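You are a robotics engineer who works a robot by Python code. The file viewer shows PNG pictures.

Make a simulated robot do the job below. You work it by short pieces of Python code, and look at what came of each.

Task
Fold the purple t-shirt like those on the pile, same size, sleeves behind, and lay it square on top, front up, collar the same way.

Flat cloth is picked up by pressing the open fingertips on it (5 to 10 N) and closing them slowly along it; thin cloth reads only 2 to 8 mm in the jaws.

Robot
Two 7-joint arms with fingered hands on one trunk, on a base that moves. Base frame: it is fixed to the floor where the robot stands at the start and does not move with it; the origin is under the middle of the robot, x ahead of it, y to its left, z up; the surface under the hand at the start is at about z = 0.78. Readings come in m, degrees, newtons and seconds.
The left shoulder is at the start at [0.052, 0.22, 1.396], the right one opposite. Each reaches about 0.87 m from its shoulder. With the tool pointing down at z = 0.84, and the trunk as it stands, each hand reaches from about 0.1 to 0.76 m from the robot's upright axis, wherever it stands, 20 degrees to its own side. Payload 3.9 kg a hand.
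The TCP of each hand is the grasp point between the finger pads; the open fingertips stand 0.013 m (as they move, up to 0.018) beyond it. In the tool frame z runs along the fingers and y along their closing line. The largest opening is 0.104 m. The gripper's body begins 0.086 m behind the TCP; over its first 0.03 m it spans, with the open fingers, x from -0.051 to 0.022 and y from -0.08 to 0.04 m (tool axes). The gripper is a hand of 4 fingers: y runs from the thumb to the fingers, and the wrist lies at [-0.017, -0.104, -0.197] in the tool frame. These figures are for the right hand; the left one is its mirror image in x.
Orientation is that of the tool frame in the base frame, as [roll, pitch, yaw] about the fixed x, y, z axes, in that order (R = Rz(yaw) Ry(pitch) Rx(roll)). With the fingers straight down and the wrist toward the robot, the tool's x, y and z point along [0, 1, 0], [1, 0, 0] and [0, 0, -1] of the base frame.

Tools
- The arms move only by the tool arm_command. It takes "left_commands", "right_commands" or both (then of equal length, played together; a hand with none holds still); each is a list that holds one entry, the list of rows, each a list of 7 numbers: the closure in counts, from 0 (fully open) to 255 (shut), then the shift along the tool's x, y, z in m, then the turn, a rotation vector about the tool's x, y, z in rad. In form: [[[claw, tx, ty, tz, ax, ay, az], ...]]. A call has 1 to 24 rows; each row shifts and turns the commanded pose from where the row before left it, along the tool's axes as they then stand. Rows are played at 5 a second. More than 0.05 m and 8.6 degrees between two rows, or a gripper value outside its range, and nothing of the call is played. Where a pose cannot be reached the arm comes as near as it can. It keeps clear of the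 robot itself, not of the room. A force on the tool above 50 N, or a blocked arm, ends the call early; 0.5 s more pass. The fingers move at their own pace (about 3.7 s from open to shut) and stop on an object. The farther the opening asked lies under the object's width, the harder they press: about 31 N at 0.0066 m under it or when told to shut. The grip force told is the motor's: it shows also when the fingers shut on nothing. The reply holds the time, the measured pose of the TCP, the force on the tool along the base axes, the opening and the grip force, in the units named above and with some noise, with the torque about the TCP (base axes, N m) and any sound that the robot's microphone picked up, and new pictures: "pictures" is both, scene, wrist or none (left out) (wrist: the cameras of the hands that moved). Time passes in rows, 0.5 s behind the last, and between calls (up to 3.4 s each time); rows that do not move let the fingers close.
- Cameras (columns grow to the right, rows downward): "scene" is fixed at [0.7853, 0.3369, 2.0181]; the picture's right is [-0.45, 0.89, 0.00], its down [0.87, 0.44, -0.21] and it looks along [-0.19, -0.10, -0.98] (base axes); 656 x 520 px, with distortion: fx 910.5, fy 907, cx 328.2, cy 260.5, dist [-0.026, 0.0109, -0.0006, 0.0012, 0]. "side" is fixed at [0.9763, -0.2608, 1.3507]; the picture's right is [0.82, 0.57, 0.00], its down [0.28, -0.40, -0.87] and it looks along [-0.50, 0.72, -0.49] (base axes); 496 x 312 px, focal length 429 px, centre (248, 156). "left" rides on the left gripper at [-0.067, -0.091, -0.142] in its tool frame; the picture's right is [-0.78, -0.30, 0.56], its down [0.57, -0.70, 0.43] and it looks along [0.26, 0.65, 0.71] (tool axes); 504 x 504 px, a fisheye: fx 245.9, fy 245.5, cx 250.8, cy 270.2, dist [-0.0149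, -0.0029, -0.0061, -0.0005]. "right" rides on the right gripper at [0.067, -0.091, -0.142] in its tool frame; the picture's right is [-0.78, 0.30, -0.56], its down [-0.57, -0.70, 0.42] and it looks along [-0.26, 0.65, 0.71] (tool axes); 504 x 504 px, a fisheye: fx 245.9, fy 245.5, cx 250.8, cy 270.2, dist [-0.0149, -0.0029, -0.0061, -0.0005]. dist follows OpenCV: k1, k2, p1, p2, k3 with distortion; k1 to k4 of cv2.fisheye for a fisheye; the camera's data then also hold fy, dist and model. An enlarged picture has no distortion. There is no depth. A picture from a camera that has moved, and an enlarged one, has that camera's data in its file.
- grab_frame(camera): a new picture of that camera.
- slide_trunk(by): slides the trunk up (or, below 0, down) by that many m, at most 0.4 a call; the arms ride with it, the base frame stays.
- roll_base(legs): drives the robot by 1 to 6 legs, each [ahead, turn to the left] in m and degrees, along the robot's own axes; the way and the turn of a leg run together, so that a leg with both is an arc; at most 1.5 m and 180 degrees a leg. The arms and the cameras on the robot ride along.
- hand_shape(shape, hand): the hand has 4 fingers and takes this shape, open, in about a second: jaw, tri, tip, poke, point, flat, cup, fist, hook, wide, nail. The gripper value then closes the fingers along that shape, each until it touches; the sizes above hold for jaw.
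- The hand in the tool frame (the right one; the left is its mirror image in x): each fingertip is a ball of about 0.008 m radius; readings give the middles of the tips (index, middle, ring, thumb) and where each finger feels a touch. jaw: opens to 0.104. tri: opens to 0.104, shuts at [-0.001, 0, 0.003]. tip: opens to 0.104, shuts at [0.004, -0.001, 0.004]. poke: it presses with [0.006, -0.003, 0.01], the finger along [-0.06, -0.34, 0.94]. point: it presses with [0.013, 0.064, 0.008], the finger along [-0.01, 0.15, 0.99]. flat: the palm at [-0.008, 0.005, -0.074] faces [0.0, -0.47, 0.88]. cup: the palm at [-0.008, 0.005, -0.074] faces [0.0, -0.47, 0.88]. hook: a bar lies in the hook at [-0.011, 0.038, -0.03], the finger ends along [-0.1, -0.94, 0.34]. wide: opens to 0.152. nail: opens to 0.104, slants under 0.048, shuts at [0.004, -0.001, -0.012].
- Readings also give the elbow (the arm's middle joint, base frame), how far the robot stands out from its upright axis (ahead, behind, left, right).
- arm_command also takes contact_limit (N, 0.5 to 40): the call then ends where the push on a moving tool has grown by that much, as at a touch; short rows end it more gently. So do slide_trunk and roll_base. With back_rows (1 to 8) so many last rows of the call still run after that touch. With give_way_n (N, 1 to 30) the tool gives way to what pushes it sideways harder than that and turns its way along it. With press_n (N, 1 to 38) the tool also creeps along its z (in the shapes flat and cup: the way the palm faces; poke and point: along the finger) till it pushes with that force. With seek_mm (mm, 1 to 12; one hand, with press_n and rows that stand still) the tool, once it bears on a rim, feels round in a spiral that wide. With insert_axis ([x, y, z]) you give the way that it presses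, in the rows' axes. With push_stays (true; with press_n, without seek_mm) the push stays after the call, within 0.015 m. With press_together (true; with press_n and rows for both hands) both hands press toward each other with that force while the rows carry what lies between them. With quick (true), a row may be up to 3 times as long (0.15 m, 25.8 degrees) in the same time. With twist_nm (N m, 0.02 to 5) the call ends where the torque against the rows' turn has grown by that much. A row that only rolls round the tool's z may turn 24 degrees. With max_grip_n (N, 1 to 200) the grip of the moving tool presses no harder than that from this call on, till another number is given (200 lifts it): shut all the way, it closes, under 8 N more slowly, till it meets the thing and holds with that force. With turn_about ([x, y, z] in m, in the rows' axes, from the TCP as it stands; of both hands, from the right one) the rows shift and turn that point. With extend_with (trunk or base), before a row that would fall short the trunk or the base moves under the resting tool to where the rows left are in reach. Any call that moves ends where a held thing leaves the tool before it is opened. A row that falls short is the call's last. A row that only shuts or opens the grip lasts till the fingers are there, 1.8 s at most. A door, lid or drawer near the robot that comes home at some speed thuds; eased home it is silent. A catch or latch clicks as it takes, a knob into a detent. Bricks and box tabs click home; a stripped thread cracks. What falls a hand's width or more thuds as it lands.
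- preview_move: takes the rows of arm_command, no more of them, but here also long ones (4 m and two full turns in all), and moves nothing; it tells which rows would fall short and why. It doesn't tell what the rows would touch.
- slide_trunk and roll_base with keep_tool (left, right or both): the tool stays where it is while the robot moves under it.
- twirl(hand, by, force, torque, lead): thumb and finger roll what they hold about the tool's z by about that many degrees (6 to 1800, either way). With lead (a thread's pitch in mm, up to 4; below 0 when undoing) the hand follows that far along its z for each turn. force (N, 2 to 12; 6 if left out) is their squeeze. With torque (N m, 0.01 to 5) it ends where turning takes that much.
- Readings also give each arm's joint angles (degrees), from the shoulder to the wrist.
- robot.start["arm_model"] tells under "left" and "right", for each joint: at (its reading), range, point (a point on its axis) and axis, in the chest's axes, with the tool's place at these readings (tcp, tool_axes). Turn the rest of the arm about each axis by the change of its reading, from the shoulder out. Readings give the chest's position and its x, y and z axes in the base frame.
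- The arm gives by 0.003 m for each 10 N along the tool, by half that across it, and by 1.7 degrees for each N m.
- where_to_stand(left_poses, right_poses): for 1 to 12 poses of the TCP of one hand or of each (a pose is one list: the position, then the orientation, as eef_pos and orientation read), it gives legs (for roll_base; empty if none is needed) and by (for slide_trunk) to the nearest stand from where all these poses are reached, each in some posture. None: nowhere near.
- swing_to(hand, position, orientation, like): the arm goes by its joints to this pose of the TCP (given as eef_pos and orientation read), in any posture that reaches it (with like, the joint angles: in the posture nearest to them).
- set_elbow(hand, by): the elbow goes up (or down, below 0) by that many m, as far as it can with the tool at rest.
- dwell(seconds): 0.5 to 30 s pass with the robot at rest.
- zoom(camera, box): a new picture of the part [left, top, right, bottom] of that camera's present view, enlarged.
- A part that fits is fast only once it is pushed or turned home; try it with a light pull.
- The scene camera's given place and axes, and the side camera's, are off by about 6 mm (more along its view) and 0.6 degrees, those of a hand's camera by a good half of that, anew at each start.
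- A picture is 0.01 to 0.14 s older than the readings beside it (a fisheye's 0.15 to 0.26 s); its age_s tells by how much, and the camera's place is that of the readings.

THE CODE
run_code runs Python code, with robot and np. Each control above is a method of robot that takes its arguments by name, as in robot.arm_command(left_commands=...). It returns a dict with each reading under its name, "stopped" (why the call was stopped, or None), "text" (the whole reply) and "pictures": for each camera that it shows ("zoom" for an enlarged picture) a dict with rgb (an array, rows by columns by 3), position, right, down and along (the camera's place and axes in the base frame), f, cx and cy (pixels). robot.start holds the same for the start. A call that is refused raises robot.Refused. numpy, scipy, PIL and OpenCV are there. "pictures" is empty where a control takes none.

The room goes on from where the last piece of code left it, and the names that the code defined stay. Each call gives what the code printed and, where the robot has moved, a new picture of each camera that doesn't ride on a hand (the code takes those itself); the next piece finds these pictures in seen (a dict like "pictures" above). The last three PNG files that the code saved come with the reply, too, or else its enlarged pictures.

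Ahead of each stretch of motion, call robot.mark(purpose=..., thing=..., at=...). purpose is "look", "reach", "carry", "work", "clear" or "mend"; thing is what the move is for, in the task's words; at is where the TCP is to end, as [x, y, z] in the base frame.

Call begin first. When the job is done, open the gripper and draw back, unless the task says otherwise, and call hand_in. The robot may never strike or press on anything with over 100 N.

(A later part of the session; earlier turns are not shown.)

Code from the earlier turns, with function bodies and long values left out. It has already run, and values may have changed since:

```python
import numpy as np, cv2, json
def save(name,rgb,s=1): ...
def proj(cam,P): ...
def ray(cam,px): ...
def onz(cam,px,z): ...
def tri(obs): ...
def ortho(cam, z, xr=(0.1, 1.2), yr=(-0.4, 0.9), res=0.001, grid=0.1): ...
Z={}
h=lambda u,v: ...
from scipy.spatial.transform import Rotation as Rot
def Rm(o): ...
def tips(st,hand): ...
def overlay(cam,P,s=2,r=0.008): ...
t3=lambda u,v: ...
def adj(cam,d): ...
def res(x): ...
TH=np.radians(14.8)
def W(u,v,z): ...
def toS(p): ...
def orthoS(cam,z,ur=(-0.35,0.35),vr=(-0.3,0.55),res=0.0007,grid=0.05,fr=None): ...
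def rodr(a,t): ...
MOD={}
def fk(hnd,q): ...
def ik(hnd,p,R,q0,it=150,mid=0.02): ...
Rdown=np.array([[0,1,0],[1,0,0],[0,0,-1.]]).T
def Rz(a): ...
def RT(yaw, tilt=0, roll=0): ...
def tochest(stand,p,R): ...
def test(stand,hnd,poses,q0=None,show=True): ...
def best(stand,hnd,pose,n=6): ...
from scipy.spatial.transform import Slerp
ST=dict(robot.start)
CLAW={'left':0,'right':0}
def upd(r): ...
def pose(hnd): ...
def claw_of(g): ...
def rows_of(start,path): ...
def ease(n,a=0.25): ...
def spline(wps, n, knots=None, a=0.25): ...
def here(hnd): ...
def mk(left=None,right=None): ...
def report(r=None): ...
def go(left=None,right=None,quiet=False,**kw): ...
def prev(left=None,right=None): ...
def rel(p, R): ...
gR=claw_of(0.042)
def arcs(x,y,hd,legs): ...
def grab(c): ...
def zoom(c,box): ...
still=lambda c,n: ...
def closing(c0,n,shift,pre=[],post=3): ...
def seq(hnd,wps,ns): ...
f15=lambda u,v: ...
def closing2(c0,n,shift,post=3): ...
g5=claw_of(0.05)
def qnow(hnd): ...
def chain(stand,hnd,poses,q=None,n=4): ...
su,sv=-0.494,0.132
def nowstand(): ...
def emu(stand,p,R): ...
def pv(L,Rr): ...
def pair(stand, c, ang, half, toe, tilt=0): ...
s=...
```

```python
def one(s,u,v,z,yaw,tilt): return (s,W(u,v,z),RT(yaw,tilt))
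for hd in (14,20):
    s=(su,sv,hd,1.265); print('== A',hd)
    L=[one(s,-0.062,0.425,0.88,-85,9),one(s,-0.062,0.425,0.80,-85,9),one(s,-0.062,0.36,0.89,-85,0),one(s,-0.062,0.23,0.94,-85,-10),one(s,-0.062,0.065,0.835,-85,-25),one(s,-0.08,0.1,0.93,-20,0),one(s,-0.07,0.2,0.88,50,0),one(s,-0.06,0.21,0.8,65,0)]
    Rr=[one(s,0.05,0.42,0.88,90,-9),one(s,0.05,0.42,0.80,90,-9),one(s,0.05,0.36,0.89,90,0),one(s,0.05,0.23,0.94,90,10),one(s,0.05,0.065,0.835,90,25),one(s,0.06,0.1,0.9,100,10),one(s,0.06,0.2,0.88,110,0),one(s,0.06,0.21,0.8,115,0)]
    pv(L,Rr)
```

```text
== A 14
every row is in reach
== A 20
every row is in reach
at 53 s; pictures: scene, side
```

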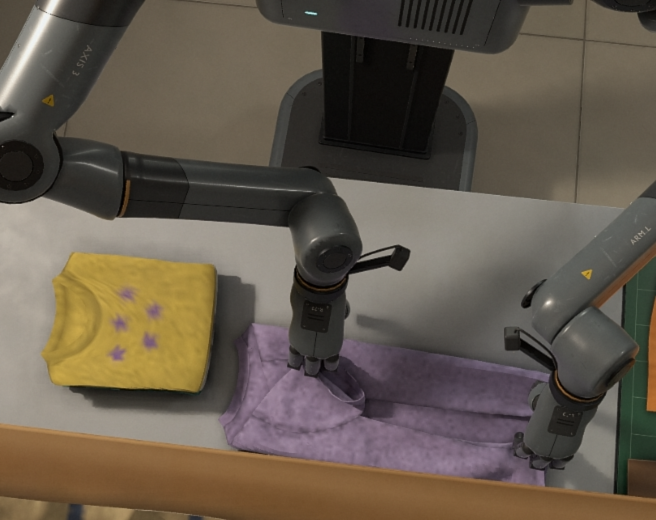

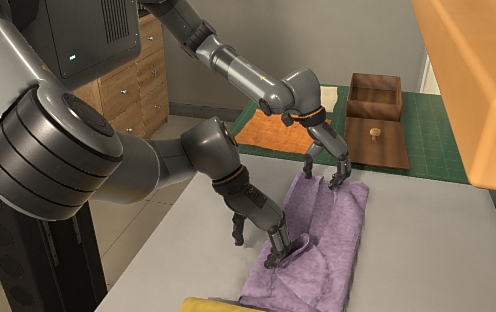

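```python
robot.mark(purpose='reach',thing='purple t-shirt, hem corners',at=[float(x) for x in W(0.05,0.42,0.80)])
s=(su,sv,16,1.265)
tl=emu(s,W(-0.062,0.425,0.875),RT(-85,9)); tr=emu(s,W(0.05,0.42,0.875),RT(90,-9))
print(toS(tl[0]),toS(tr[0]))
pr=spline([here('right'),(W(-0.104,0.128,0.8165),RT(0,-8),g5),(W(-0.105,0.135,0.86),RT(8,-8),g5),(W(-0.02,0.19,0.895),RT(40,-8),gR),tr+(gR,)],18,knots=[0,0.6,1.3,2.6,4],a=0.15)
pl=spline([here('left'),(W(-0.024,0.414,0.83),RT(0,-10),gR),(W(-0.022,0.40,0.865),RT(-15,-6),gR),(W(-0.015,0.36,0.885),RT(-55,0),gR),tl+(gR,)],18,knots=[0,0.6,1.3,2.6,4],a=0.15)
r=prev(pl,pr)
if 'every row is in reach' in r['text']:
    r=go(pl,pr)
    r=upd(robot.roll_base(legs=[[0,16-nowstand()[2]]])); report(); print(nowstand())
    S=zoom('scene',[200,190,620,500]); save('o1.png',orthoS(S,0.79,ur=(-0.15,0.12),vr=(-0.05,0.52),res=0.0005))
    Z['c3']=zoom('side',[220,150,420,312]); save('z3.png',Z['c3']['rgb'],2.5)
    HR=grab('right'); HL=grab('left'); save('z2.png',np.concatenate([HL['rgb'],HR['rgb']],1),1.5)
```

```text
[-0.0052  0.3134  0.8754] [0.1024 0.2818 0.8754]
every row is in reach
left fingertips at the last pose, as now bent (base frame): [[0.661, 0.415, 0.876], [0.681, 0.417, 0.876], [0.702, 0.42, 0.88], [0.664, 0.474, 0.868]]
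right fingertips at the last pose, as now bent (base frame): [[0.77, 0.475, 0.865], [0.791, 0.475, 0.865], [0.812, 0.475, 0.868], [0.781, 0.409, 0.877]]
left uvz [-0.005   0.3133  0.876 ] ori [171.2, 0.3, 5.8] F [-0.2, 0.3, -0.2] gap 0.0401 grip 0.0 q [29.3, 52.6, -37.8, 95.8, 102.7, -72.3, -73.6]
right uvz [0.1026 0.2825 0.874 ] ori [-170.9, -0.4, -179.1] F [-0.3, 0.2, -0.1] gap 0.0426 grip 0.1 q [81.2, 11.5, -93.6, 57.2, 101.8, -40.9, -18.4]
stopped None t 57.4
left uvz [-0.065   0.4283  0.8755] ori [171.2, 0.3, 20.2] F [-0.4, 0.2, -0.3] gap 0.0401 grip 0.0 q [29.2, 52.7, -37.8, 95.9, 102.7, -72.2, -73.4]
right uvz [0.0471 0.4248 0.8736] ori [-170.8, -0.3, -164.8] F [-0.6, 0.2, -0.3] gap 0.0426 grip 0.1 q [81.2, 11.6, -93.7, 57.3, 101.6, -40.8, -18.1]
stopped None t 62.0
(np.float64(-0.49491986102037444), np.float64(0.13219773542435173), np.float64(16.199999999999996), np.float64(1.2663))
at 62 s; pictures: scene, side, o1.png, z3.png, z2.png
```

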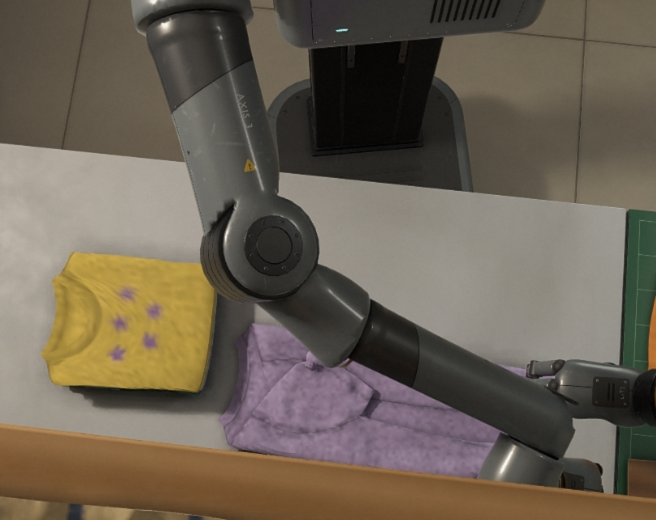

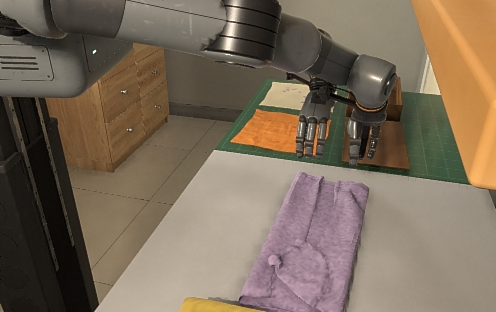

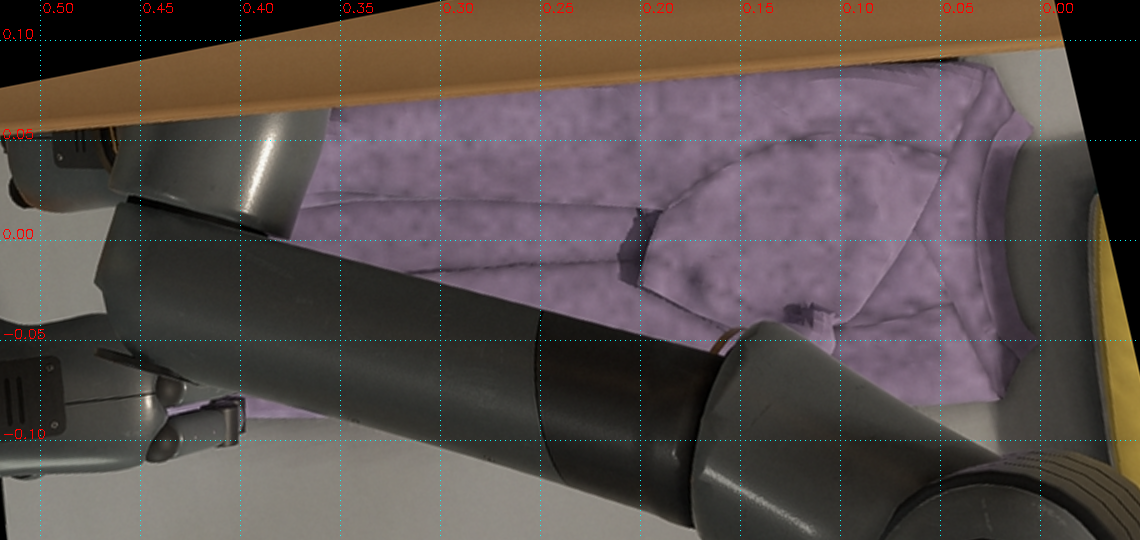

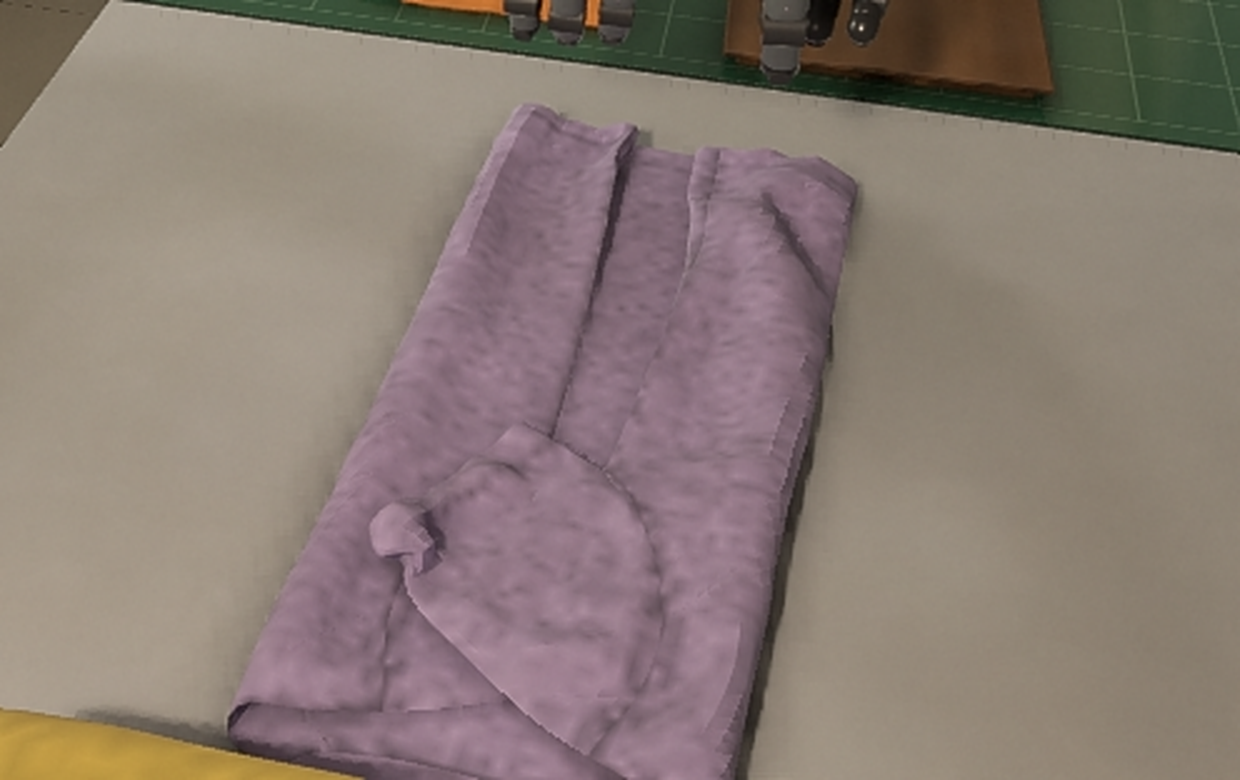

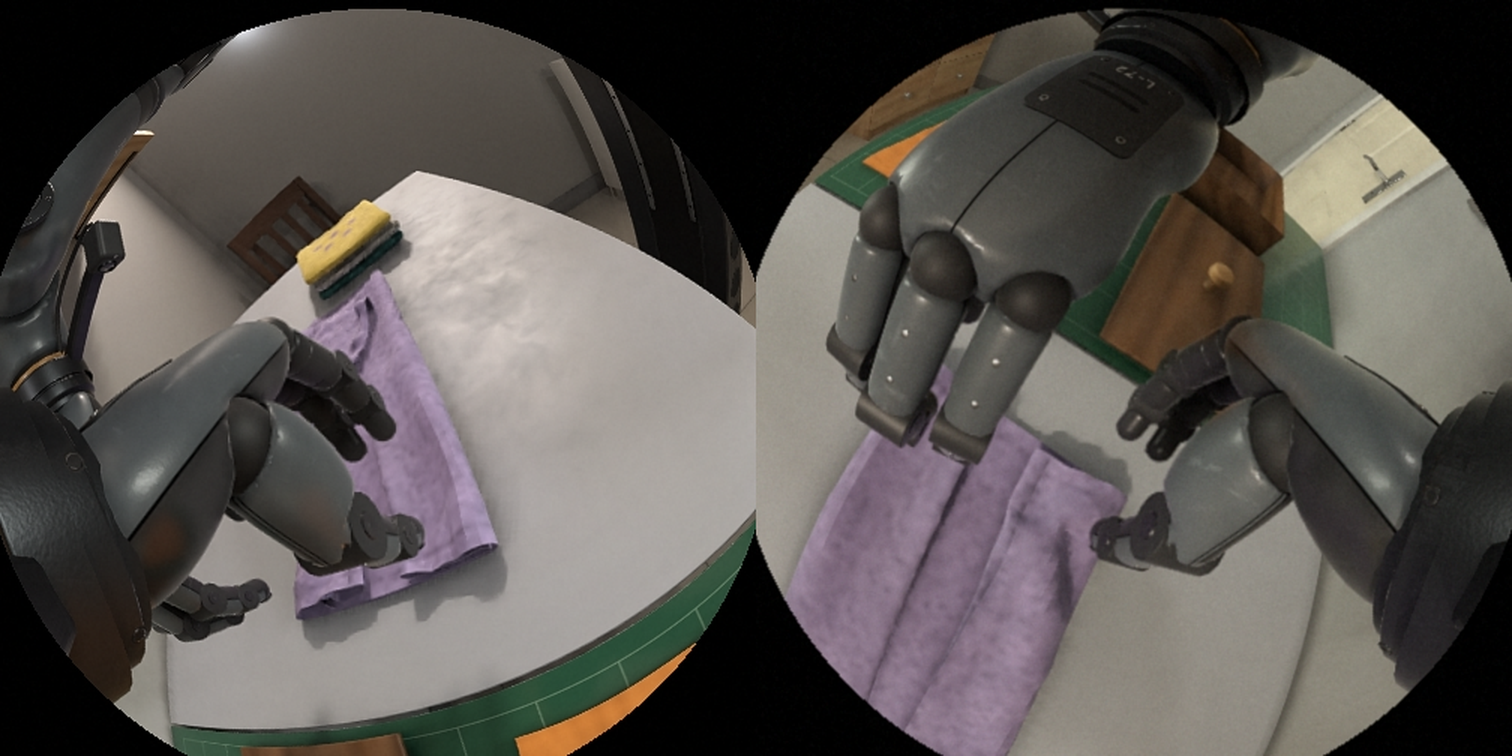

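```python
Z['c1']=zoom('left',[180,320,350,440]); save('z1.png',Z['c1']['rgb'],2)
Z['c2']=zoom('right',[100,230,270,400]); save('z2.png',Z['c2']['rgb'],2)
Z['c3']=zoom('side',[285,160,375,216]); save('z3.png',Z['c3']['rgb'],2)
```

```text
at 62 s; pictures: z1.png, z2.png, z3.png
```

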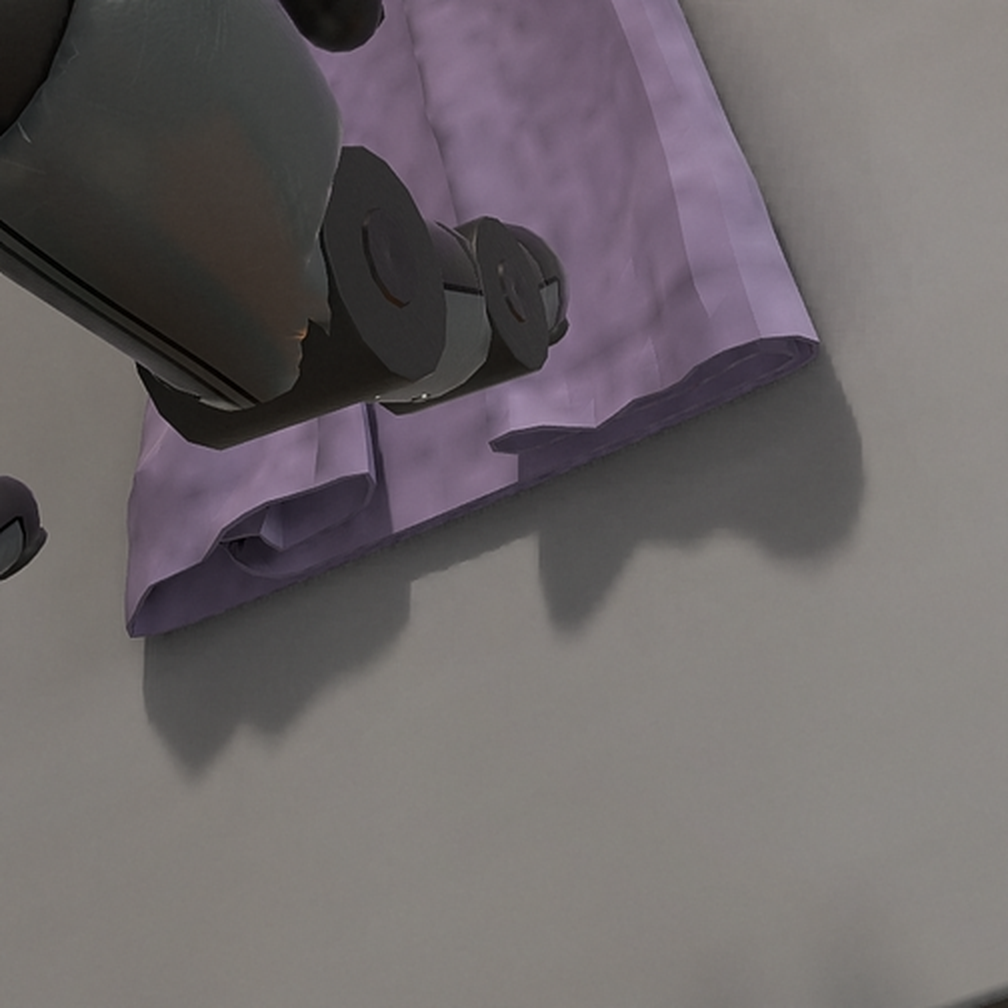

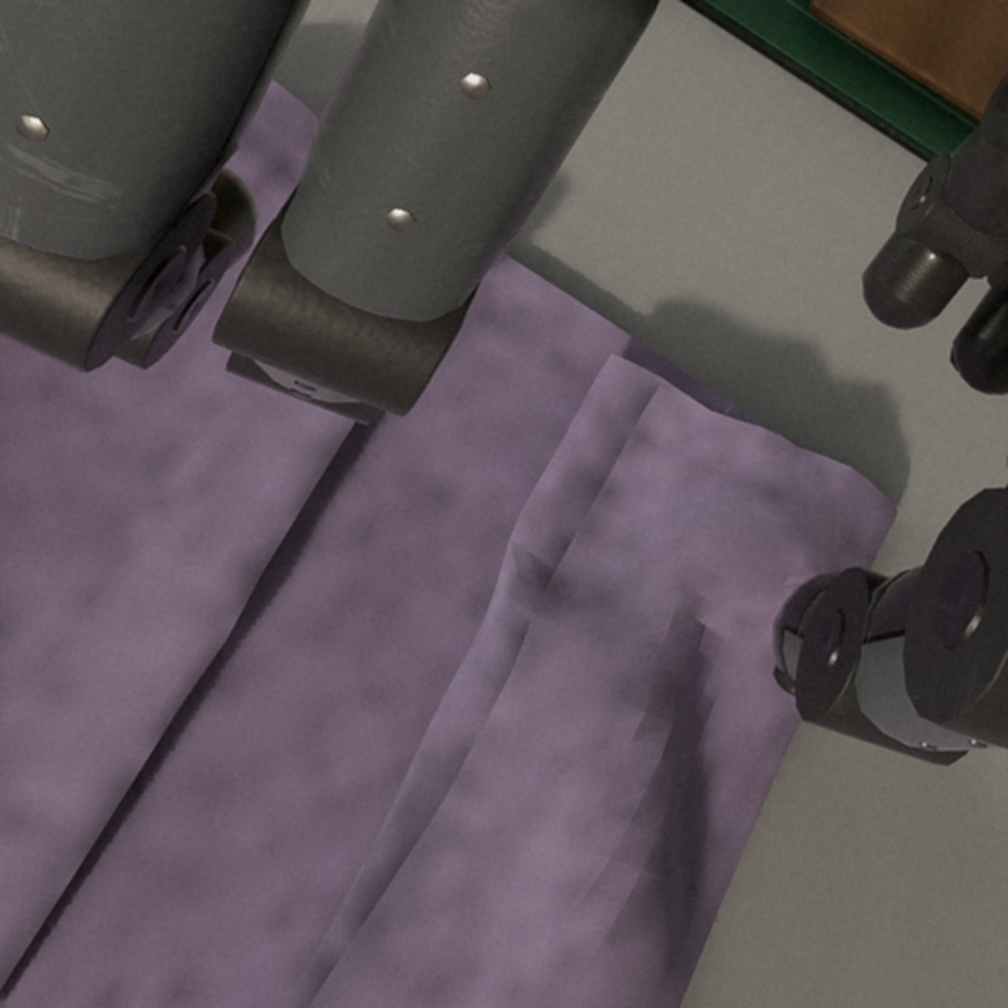

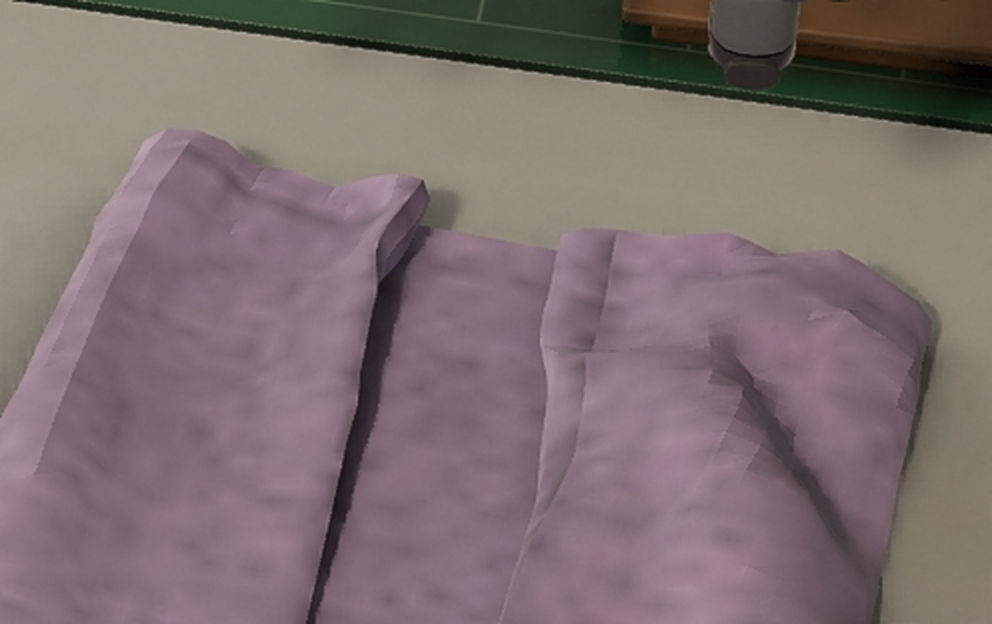

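```python
c1,c2,c3=Z['c1'],Z['c2'],Z['c3']
for nm,o in {'far flap corner':[(c1,h(370,474)),(c2,h(612,355)),(c3,h(568,231))],'near flap corner':[(c1,h(490,442)),(c3,h(425,183))],'far fold':[(c1,h(130,632)),(c2,h(895,508)),(c3,h(930,312))],'near fold top':[(c1,h(808,338)),(c3,h(163,130))]}.items():
    p,e=tri(o); print(nm,toS(p),np.round(e,4))
print('body hem L',toS(onz(c1,[h(392,533),h(520,483)],0.783)),toS(onz(c1,[h(392,533),h(520,483)],0.786)))
print('body hem R',toS(onz(c2,[h(510,256),h(628,334)],0.783)))
print('body hem side',toS(onz(c3,[h(430,228),h(555,251)],0.783)))
```

```text
far flap corner [0.0111 0.4414 0.7896] [0.0024 0.0022 0.0017]
near flap corner [-0.022   0.4477  0.7926] [0.0017 0.0017]
far fold [0.0897 0.45   0.7825] [0.0033 0.0023 0.0028]
near fold top [-0.0862  0.4521  0.7894] [0.0019 0.0019]
body hem L [[ 0.0133  0.4537  0.783 ]
 [-0.0198  0.454   0.783 ]] [[ 0.0112  0.4548  0.786 ]
 [-0.0215  0.4551  0.786 ]]
body hem R [[-0.0185  0.4477  0.783 ]
 [ 0.0125  0.4475  0.783 ]]
body hem side [[-0.0208  0.4434  0.783 ]
 [ 0.0069  0.4437  0.783 ]]
at 62 s; pictures: none, as the robot has not moved
```

```python
pl=spline([here('left'),(W(-0.062,0.4295,0.808),RT(-88,11),gR)],7); pr=spline([here('right'),(W(0.050,0.4245,0.805),RT(90,-10),gR)],7)
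r=prev(pl,pr)
if 'every row is in reach' in r['text']:
    r=go(pl,pr,quiet=True)
    r=upd(robot.arm_command(left_commands=still(gR,6),right_commands=still(gR,6),press_n=7)); report(); print(ST['left_moment'],ST['right_moment'])
    print(toS(tips(ST,'left')),toS(tips(ST,'right')))
    Z['c1']=zoom('left',[200,230,360,390]); save('z1.png',Z['c1']['rgb'],1.5)
    Z['c2']=zoom('right',[150,240,310,400]); save('z2.png',Z['c2']['rgb'],1.5)
    Z['c3']=zoom('side',[285,160,375,216]); save('z3.png',Z['c3']['rgb'],2)
```

```text
every row is in reach
left fingertips at the last pose, as now bent (base frame): [[0.583, 0.513, 0.81], [0.602, 0.518, 0.81], [0.622, 0.525, 0.814], [0.575, 0.571, 0.8]]
right fingertips at the last pose, as now bent (base frame): [[0.677, 0.592, 0.796], [0.696, 0.597, 0.796], [0.716, 0.603, 0.799], [0.7, 0.538, 0.808]]
left uvz [-0.0617  0.4276  0.8006] ori [169.4, 0.0, 16.6] F [-0.7, 1.3, 7.9] gap 0.0405 grip 0.0 q [30.0, 43.5, -40.8, 80.0, 101.4, -73.5, -87.1]
right uvz [0.0498 0.4229 0.7956] ori [-170.4, 0.1, -165.4] F [-0.4, 0.4, 6.5] gap 0.0428 grip 0.0 q [71.3, -5.1, -87.2, 28.0, 101.6, -42.6, -35.7]
stopped None t 65.6
[0.22, 0.07, 0.02] [0.15, 0.02, -0.04]
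[[-0.07    0.3976  0.8026]
 [-0.0495  0.3988  0.8023]
 [-0.0292  0.4001  0.8063]
 [-0.0623  0.4555  0.7916]] [[0.0407 0.4495 0.7869]
 [0.0605 0.4511 0.7873]
 [0.0823 0.4511 0.7898]
 [0.049  0.3928 0.7976]]
at 66 s; pictures: scene, side, z1.png, z2.png, z3.png
```

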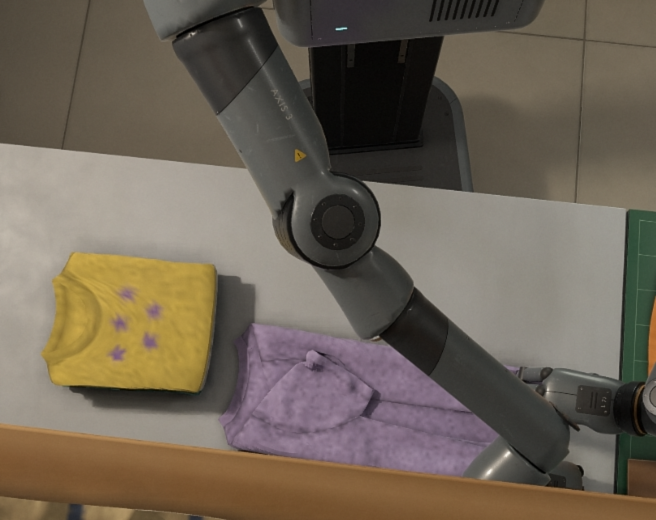

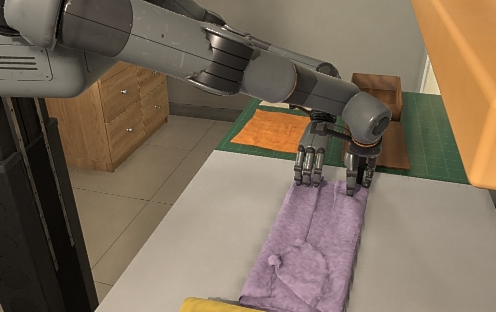

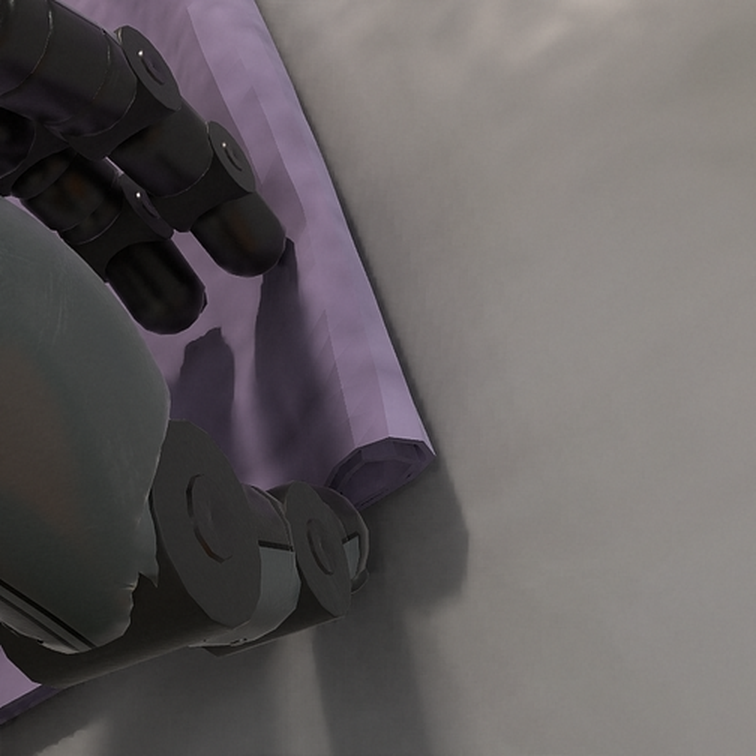

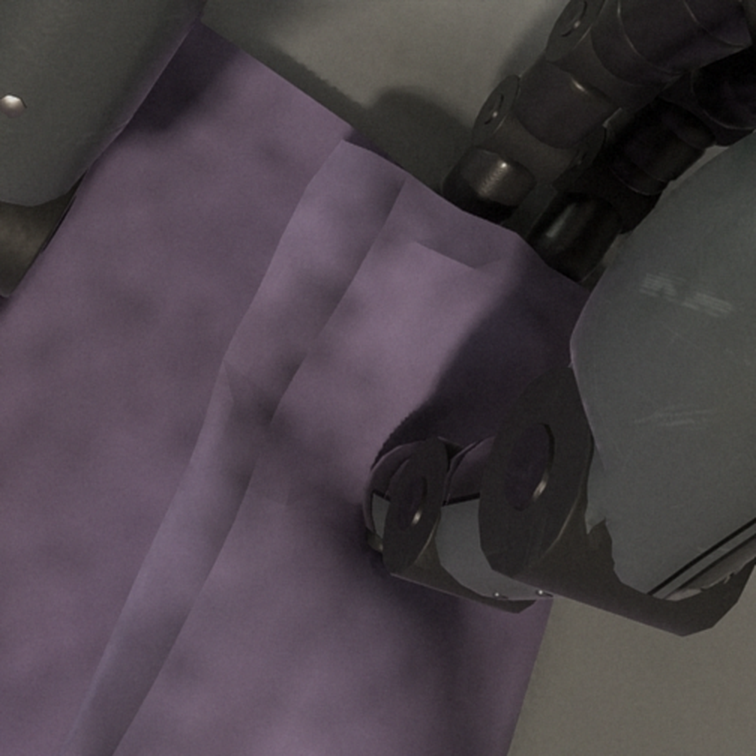

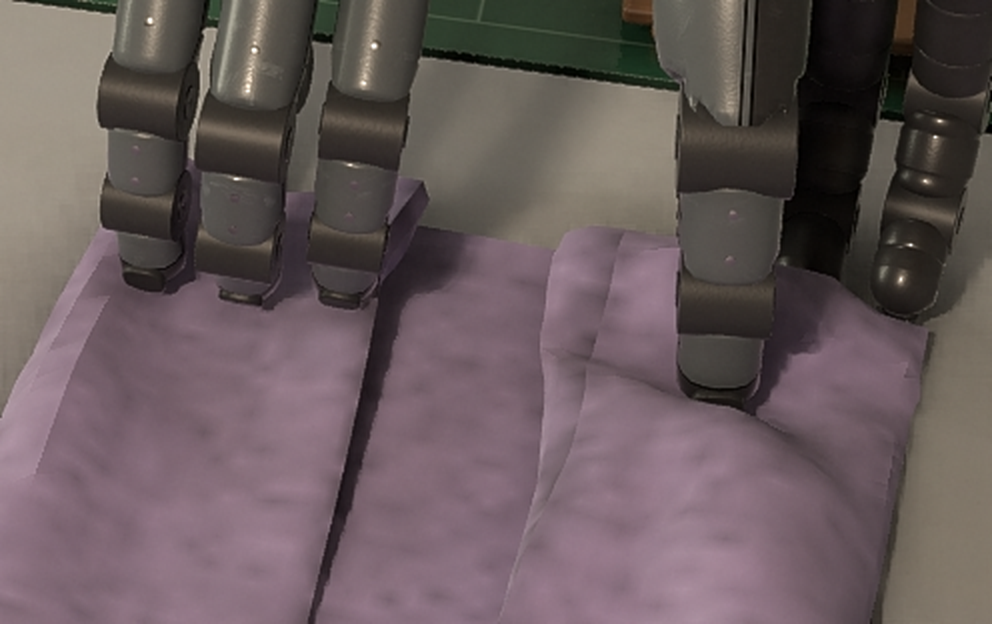

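```python
rl=[[gR,0,0,0,np.radians(2.5),0,0]]*2+[[gR,0,0,0,0,0,0]]*2+closing2(gR,10,0.016)
rr=[[gR,0,0,0,-np.radians(1.7),0,0]]*2+[[gR,0,0,0,0,0,0]]*2+closing2(gR,10,-0.023)
r=upd(robot.arm_command(left_commands=[rl],right_commands=[rr],press_n=7)); CLAW.update(left=255,right=255); report(); print(ST['left_fingertips'],ST['right_fingertips'])
Z['c1']=zoom('left',[200,230,360,390]); save('z1.png',Z['c1']['rgb'],1.5)
Z['c2']=zoom('right',[150,240,310,400]); save('z2.png',Z['c2']['rgb'],1.5)
Z['c3']=zoom('side',[285,160,375,216]); save('z3.png',Z['c3']['rgb'],2)
```

```text
left uvz [-0.0607  0.4108  0.7962] ori [174.0, -0.1, 16.5] F [-0.6, 1.4, 7.5] gap 0.0071 grip 30.8 q [30.1, 43.3, -43.8, 84.7, 95.5, -70.3, -81.1]
right uvz [0.0491 0.3997 0.7919] ori [-173.9, 0.0, -165.2] F [-1.0, 1.5, 7.5] gap 0.0069 grip 31.2 q [69.9, 8.9, -91.2, 49.6, 98.4, -35.1, -27.3]
stopped None t 73.6
[[-0.0082, 0.0124, 0.0042], [0.0116, 0.011, 0.0031], [0.0304, 0.0076, 0.0007], [-0.001, -0.0046, -0.0002]] [[0.0078, 0.0131, 0.0043], [-0.0117, 0.0105, 0.0028], [-0.0301, 0.0058, 0.0002], [0.0006, -0.0019, -0.0009]]
at 74 s; pictures: scene, side, z1.png, z2.png, z3.png
```

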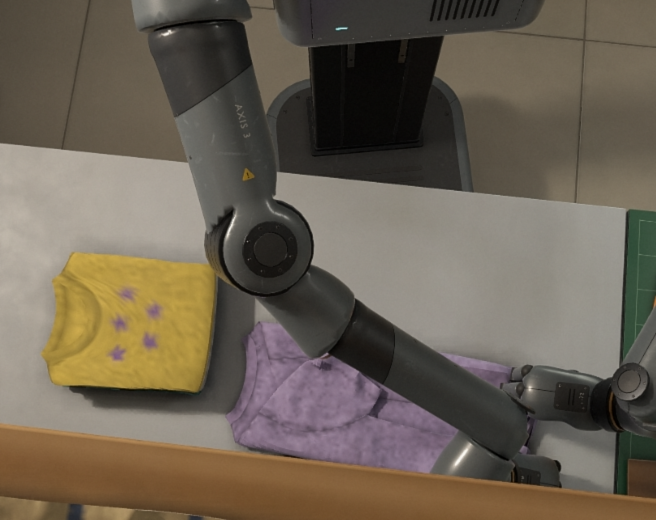

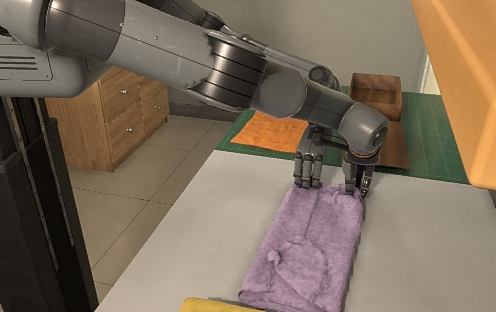

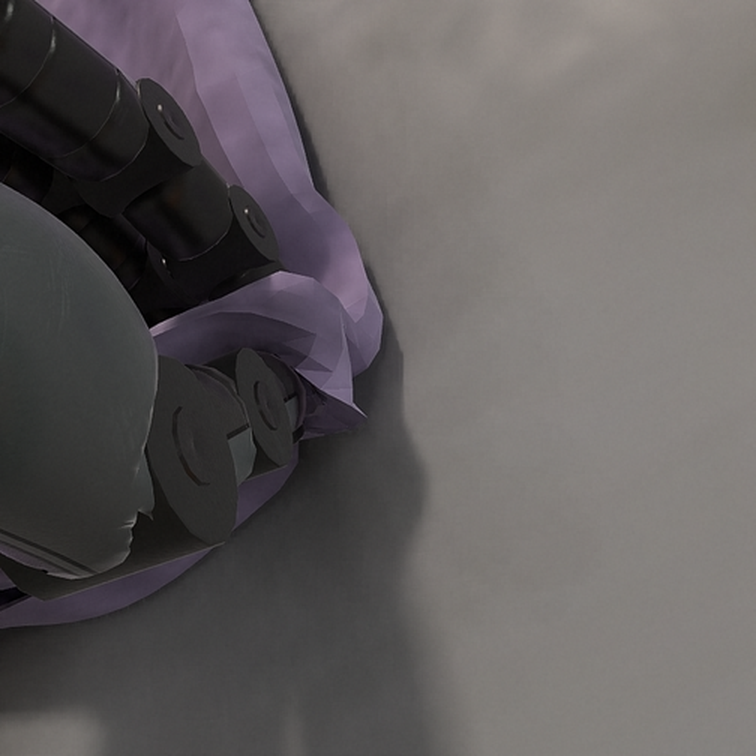

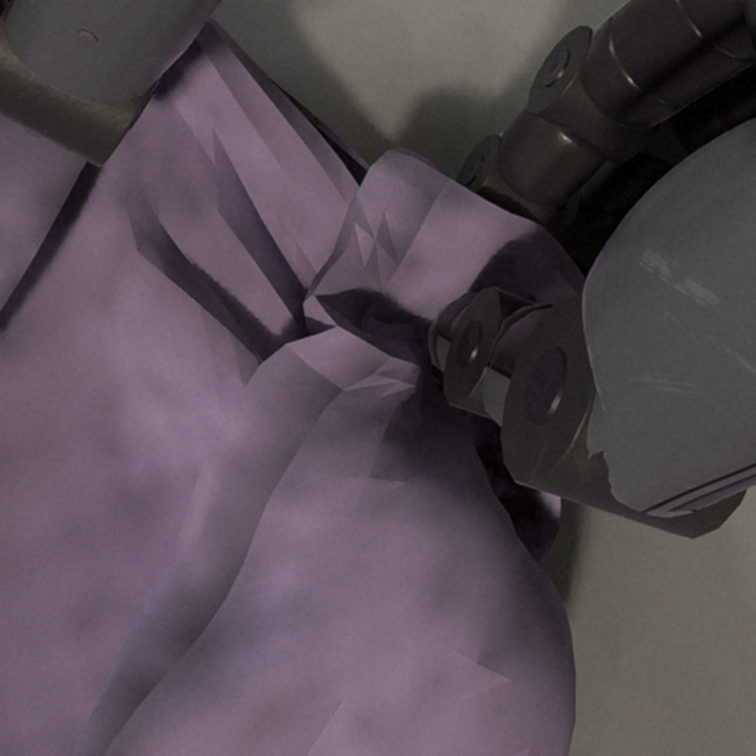

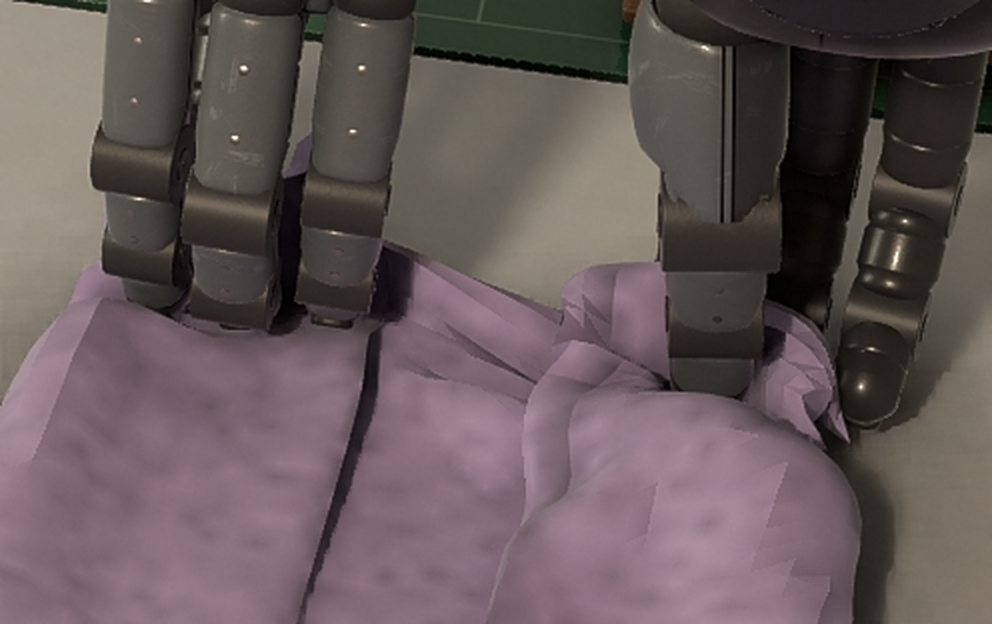

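```python
robot.mark(purpose='work',thing='purple t-shirt, fold the hem up to the shoulders',at=[float(x) for x in W(0.05,0.07,0.835)])
pl=spline([here('left'),(W(-0.061,0.402,0.84),RT(-88,3),255),(W(-0.061,0.365,0.893),RT(-88,-2),255)],8)
pr=spline([here('right'),(W(0.050,0.392,0.837),RT(90,-3),255),(W(0.051,0.357,0.89),RT(90,2),255)],8)
r=go(pl,pr)
S=zoom('scene',[180,250,620,500]); save('o1.png',orthoS(S,0.79,ur=(-0.15,0.12),vr=(-0.08,0.52),res=0.0005))
Z['c3']=zoom('side',[220,120,420,312]); save('z3.png',Z['c3']['rgb'],2.5)
HR=grab('right'); HL=grab('left'); save('z2.png',np.concatenate([HL['rgb'],HR['rgb']],1),1.5)
```

```text
left uvz [-0.0608  0.3642  0.8891] ori [-178.2, 0.2, 17.0] F [0.4, 0.1, -0.3] gap 0.0046 grip 30.6 q [34.3, 48.5, -45.0, 105.7, 87.3, -72.8, -56.9]
right uvz [0.0524 0.3554 0.8868] ori [178.5, 0.1, -165.3] F [-0.4, 0.3, -0.3] gap 0.0048 grip 30.6 q [75.7, 34.2, -92.2, 84.0, 93.2, -28.6, -14.1]
stopped None t 75.7
at 76 s; pictures: scene, side, o1.png, z3.png, z2.png
```

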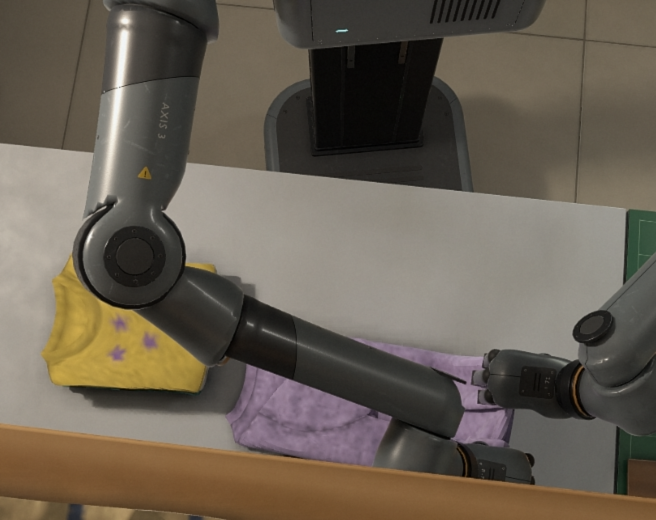

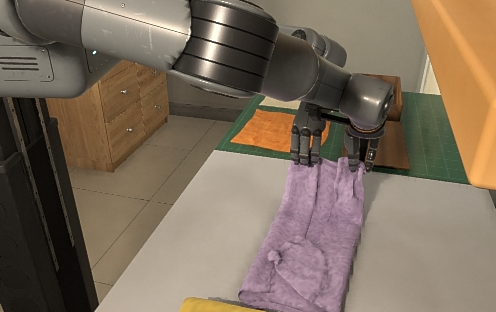

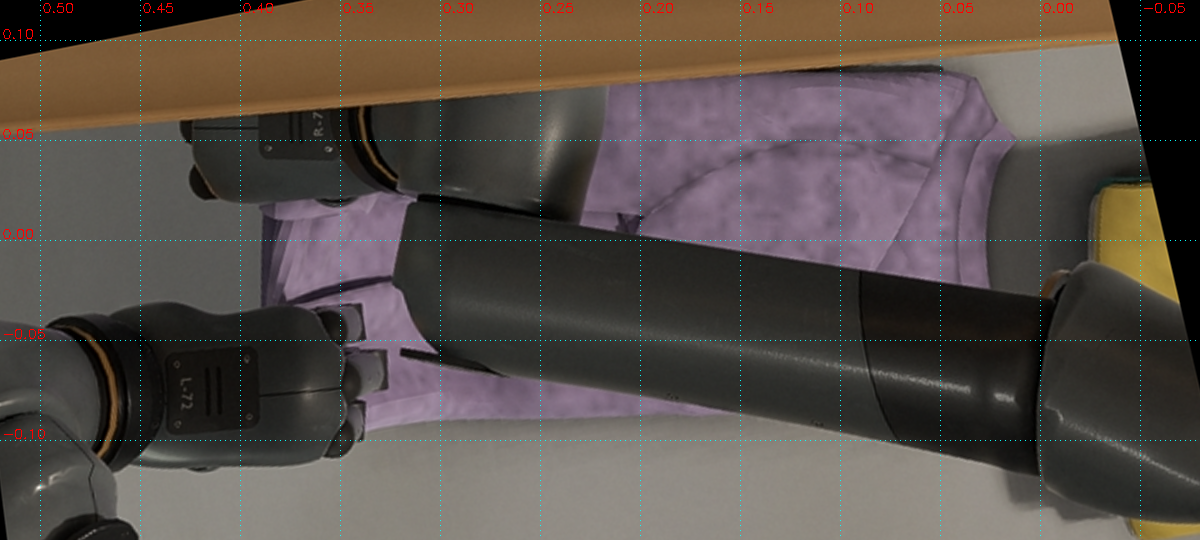

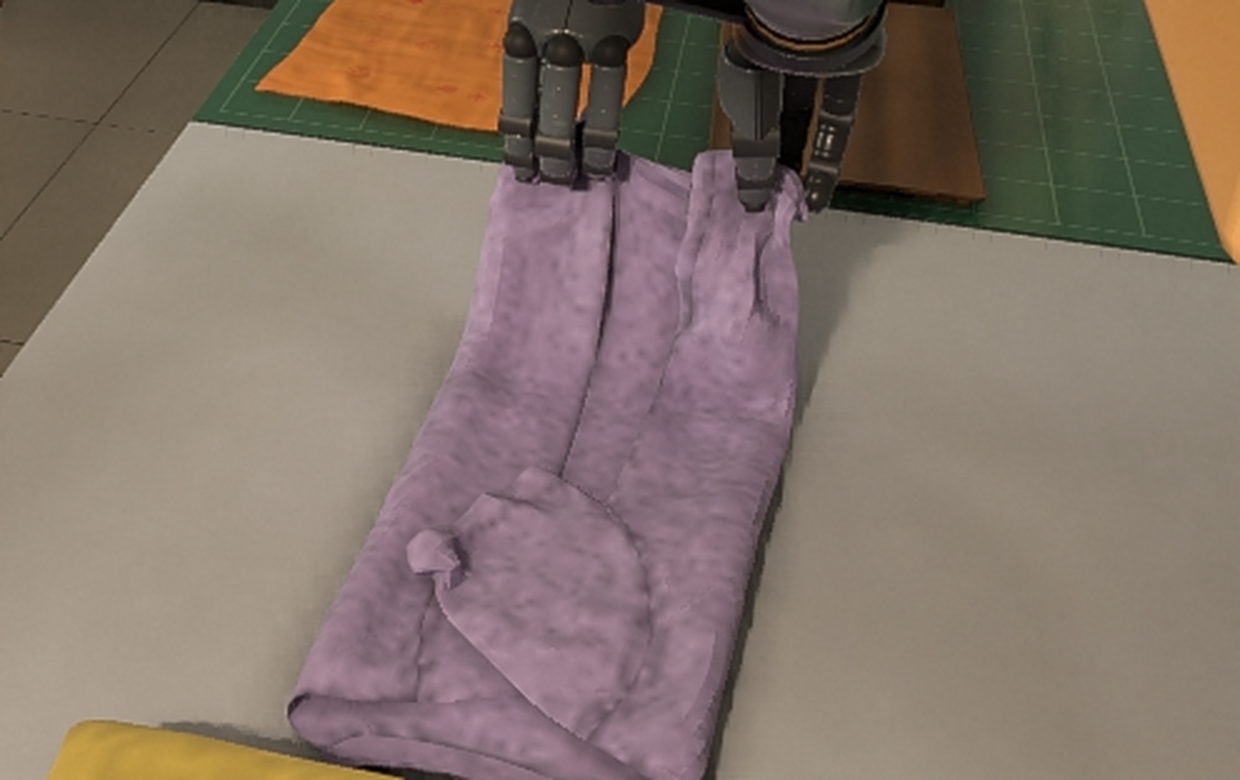

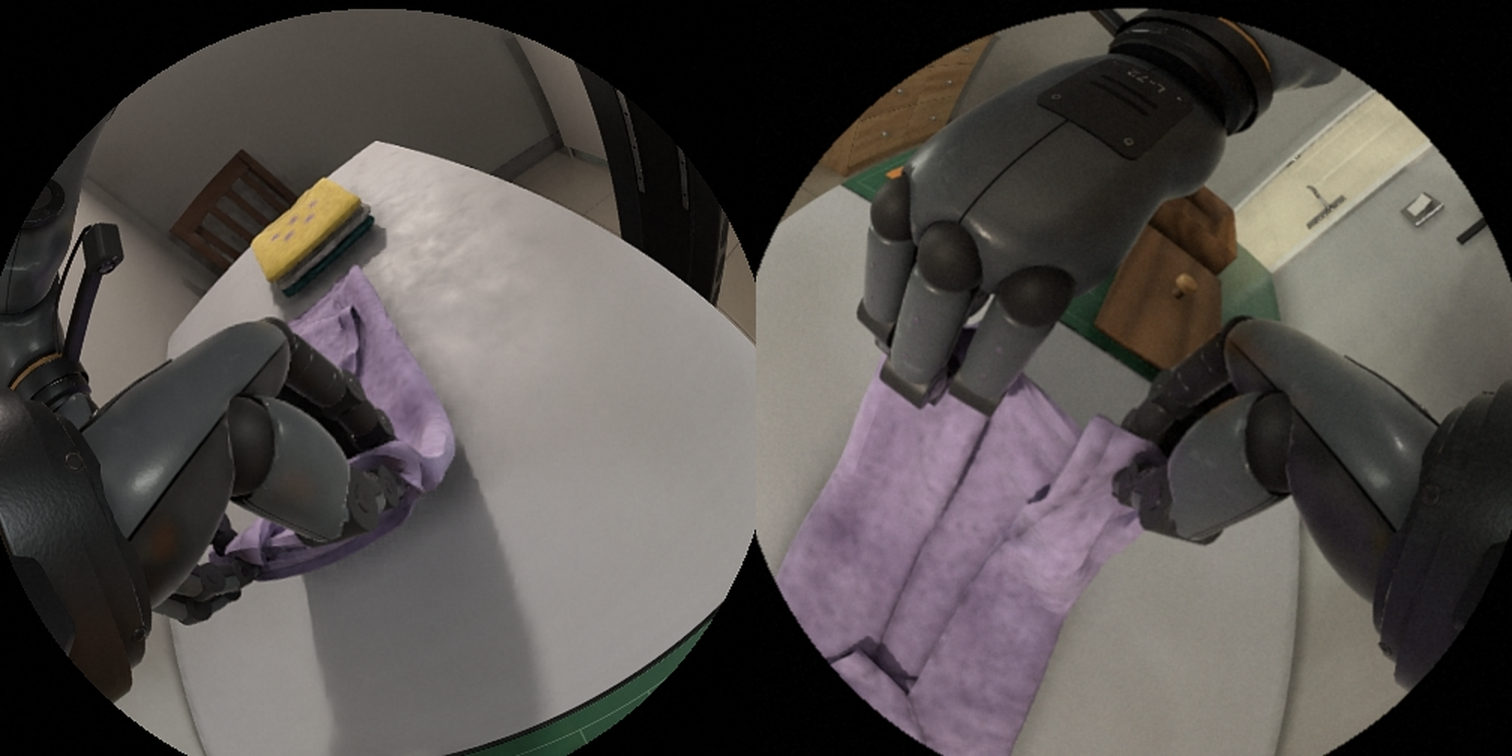

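```python
pl=spline([here('left'),(W(-0.061,0.31,0.925),RT(-88,-6),255),(W(-0.062,0.235,0.935),RT(-88,-11),255),(W(-0.063,0.15,0.905),RT(-88,-19),255),(W(-0.063,0.092,0.852),RT(-88,-26),255)],18,a=0.18)
pr=spline([here('right'),(W(0.051,0.305,0.922),RT(90,6),255),(W(0.050,0.235,0.931),RT(90,11),255),(W(0.049,0.153,0.902),RT(90,19),255),(W(0.049,0.097,0.849),RT(90,26),255)],18,a=0.18)
r=prev(pl,pr)
if 'every row is in reach' in r['text']:
    r=go(pl,pr); print(ST['left_elbow'],ST['right_elbow'])
    S=zoom('scene',[180,250,520,500]); save('o1.png',orthoS(S,0.79,ur=(-0.15,0.12),vr=(-0.08,0.35),res=0.0004))
    Z['c3']=zoom('side',[220,180,400,312]); save('z3.png',Z['c3']['rgb'],2.5)
    HR=grab('right'); HL=grab('left'); save('z2.png',np.concatenate([HL['rgb'],HR['rgb']],1),1.5)
```

```text
every row is in reach
left fingertips at the last pose, as now bent (base frame): [[0.663, 0.205, 0.842], [0.681, 0.213, 0.843], [0.698, 0.222, 0.848], [0.666, 0.22, 0.853]]
right fingertips at the last pose, as now bent (base frame): [[0.764, 0.261, 0.85], [0.782, 0.265, 0.85], [0.803, 0.263, 0.851], [0.774, 0.248, 0.847]]
left uvz [-0.0633  0.0917  0.8506] ori [-153.9, 0.0, 16.6] F [0.3, -0.2, -0.6] gap 0.0046 grip 30.5 q [55.6, 4.9, -75.8, 84.4, 57.1, -77.8, -17.6]
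right uvz [0.0484 0.0974 0.849 ] ori [154.1, -0.1, -165.2] F [0.2, 0.4, 0.3] gap 0.0048 grip 31.2 q [29.7, 66.3, -52.7, 91.9, 141.4, -40.7, -90.8]
stopped None t 80.0
[0.4221, 0.4629, 1.1052] [0.6519, -0.152, 1.166]
at 81 s; pictures: scene, side, o1.png, z3.png, z2.png
```

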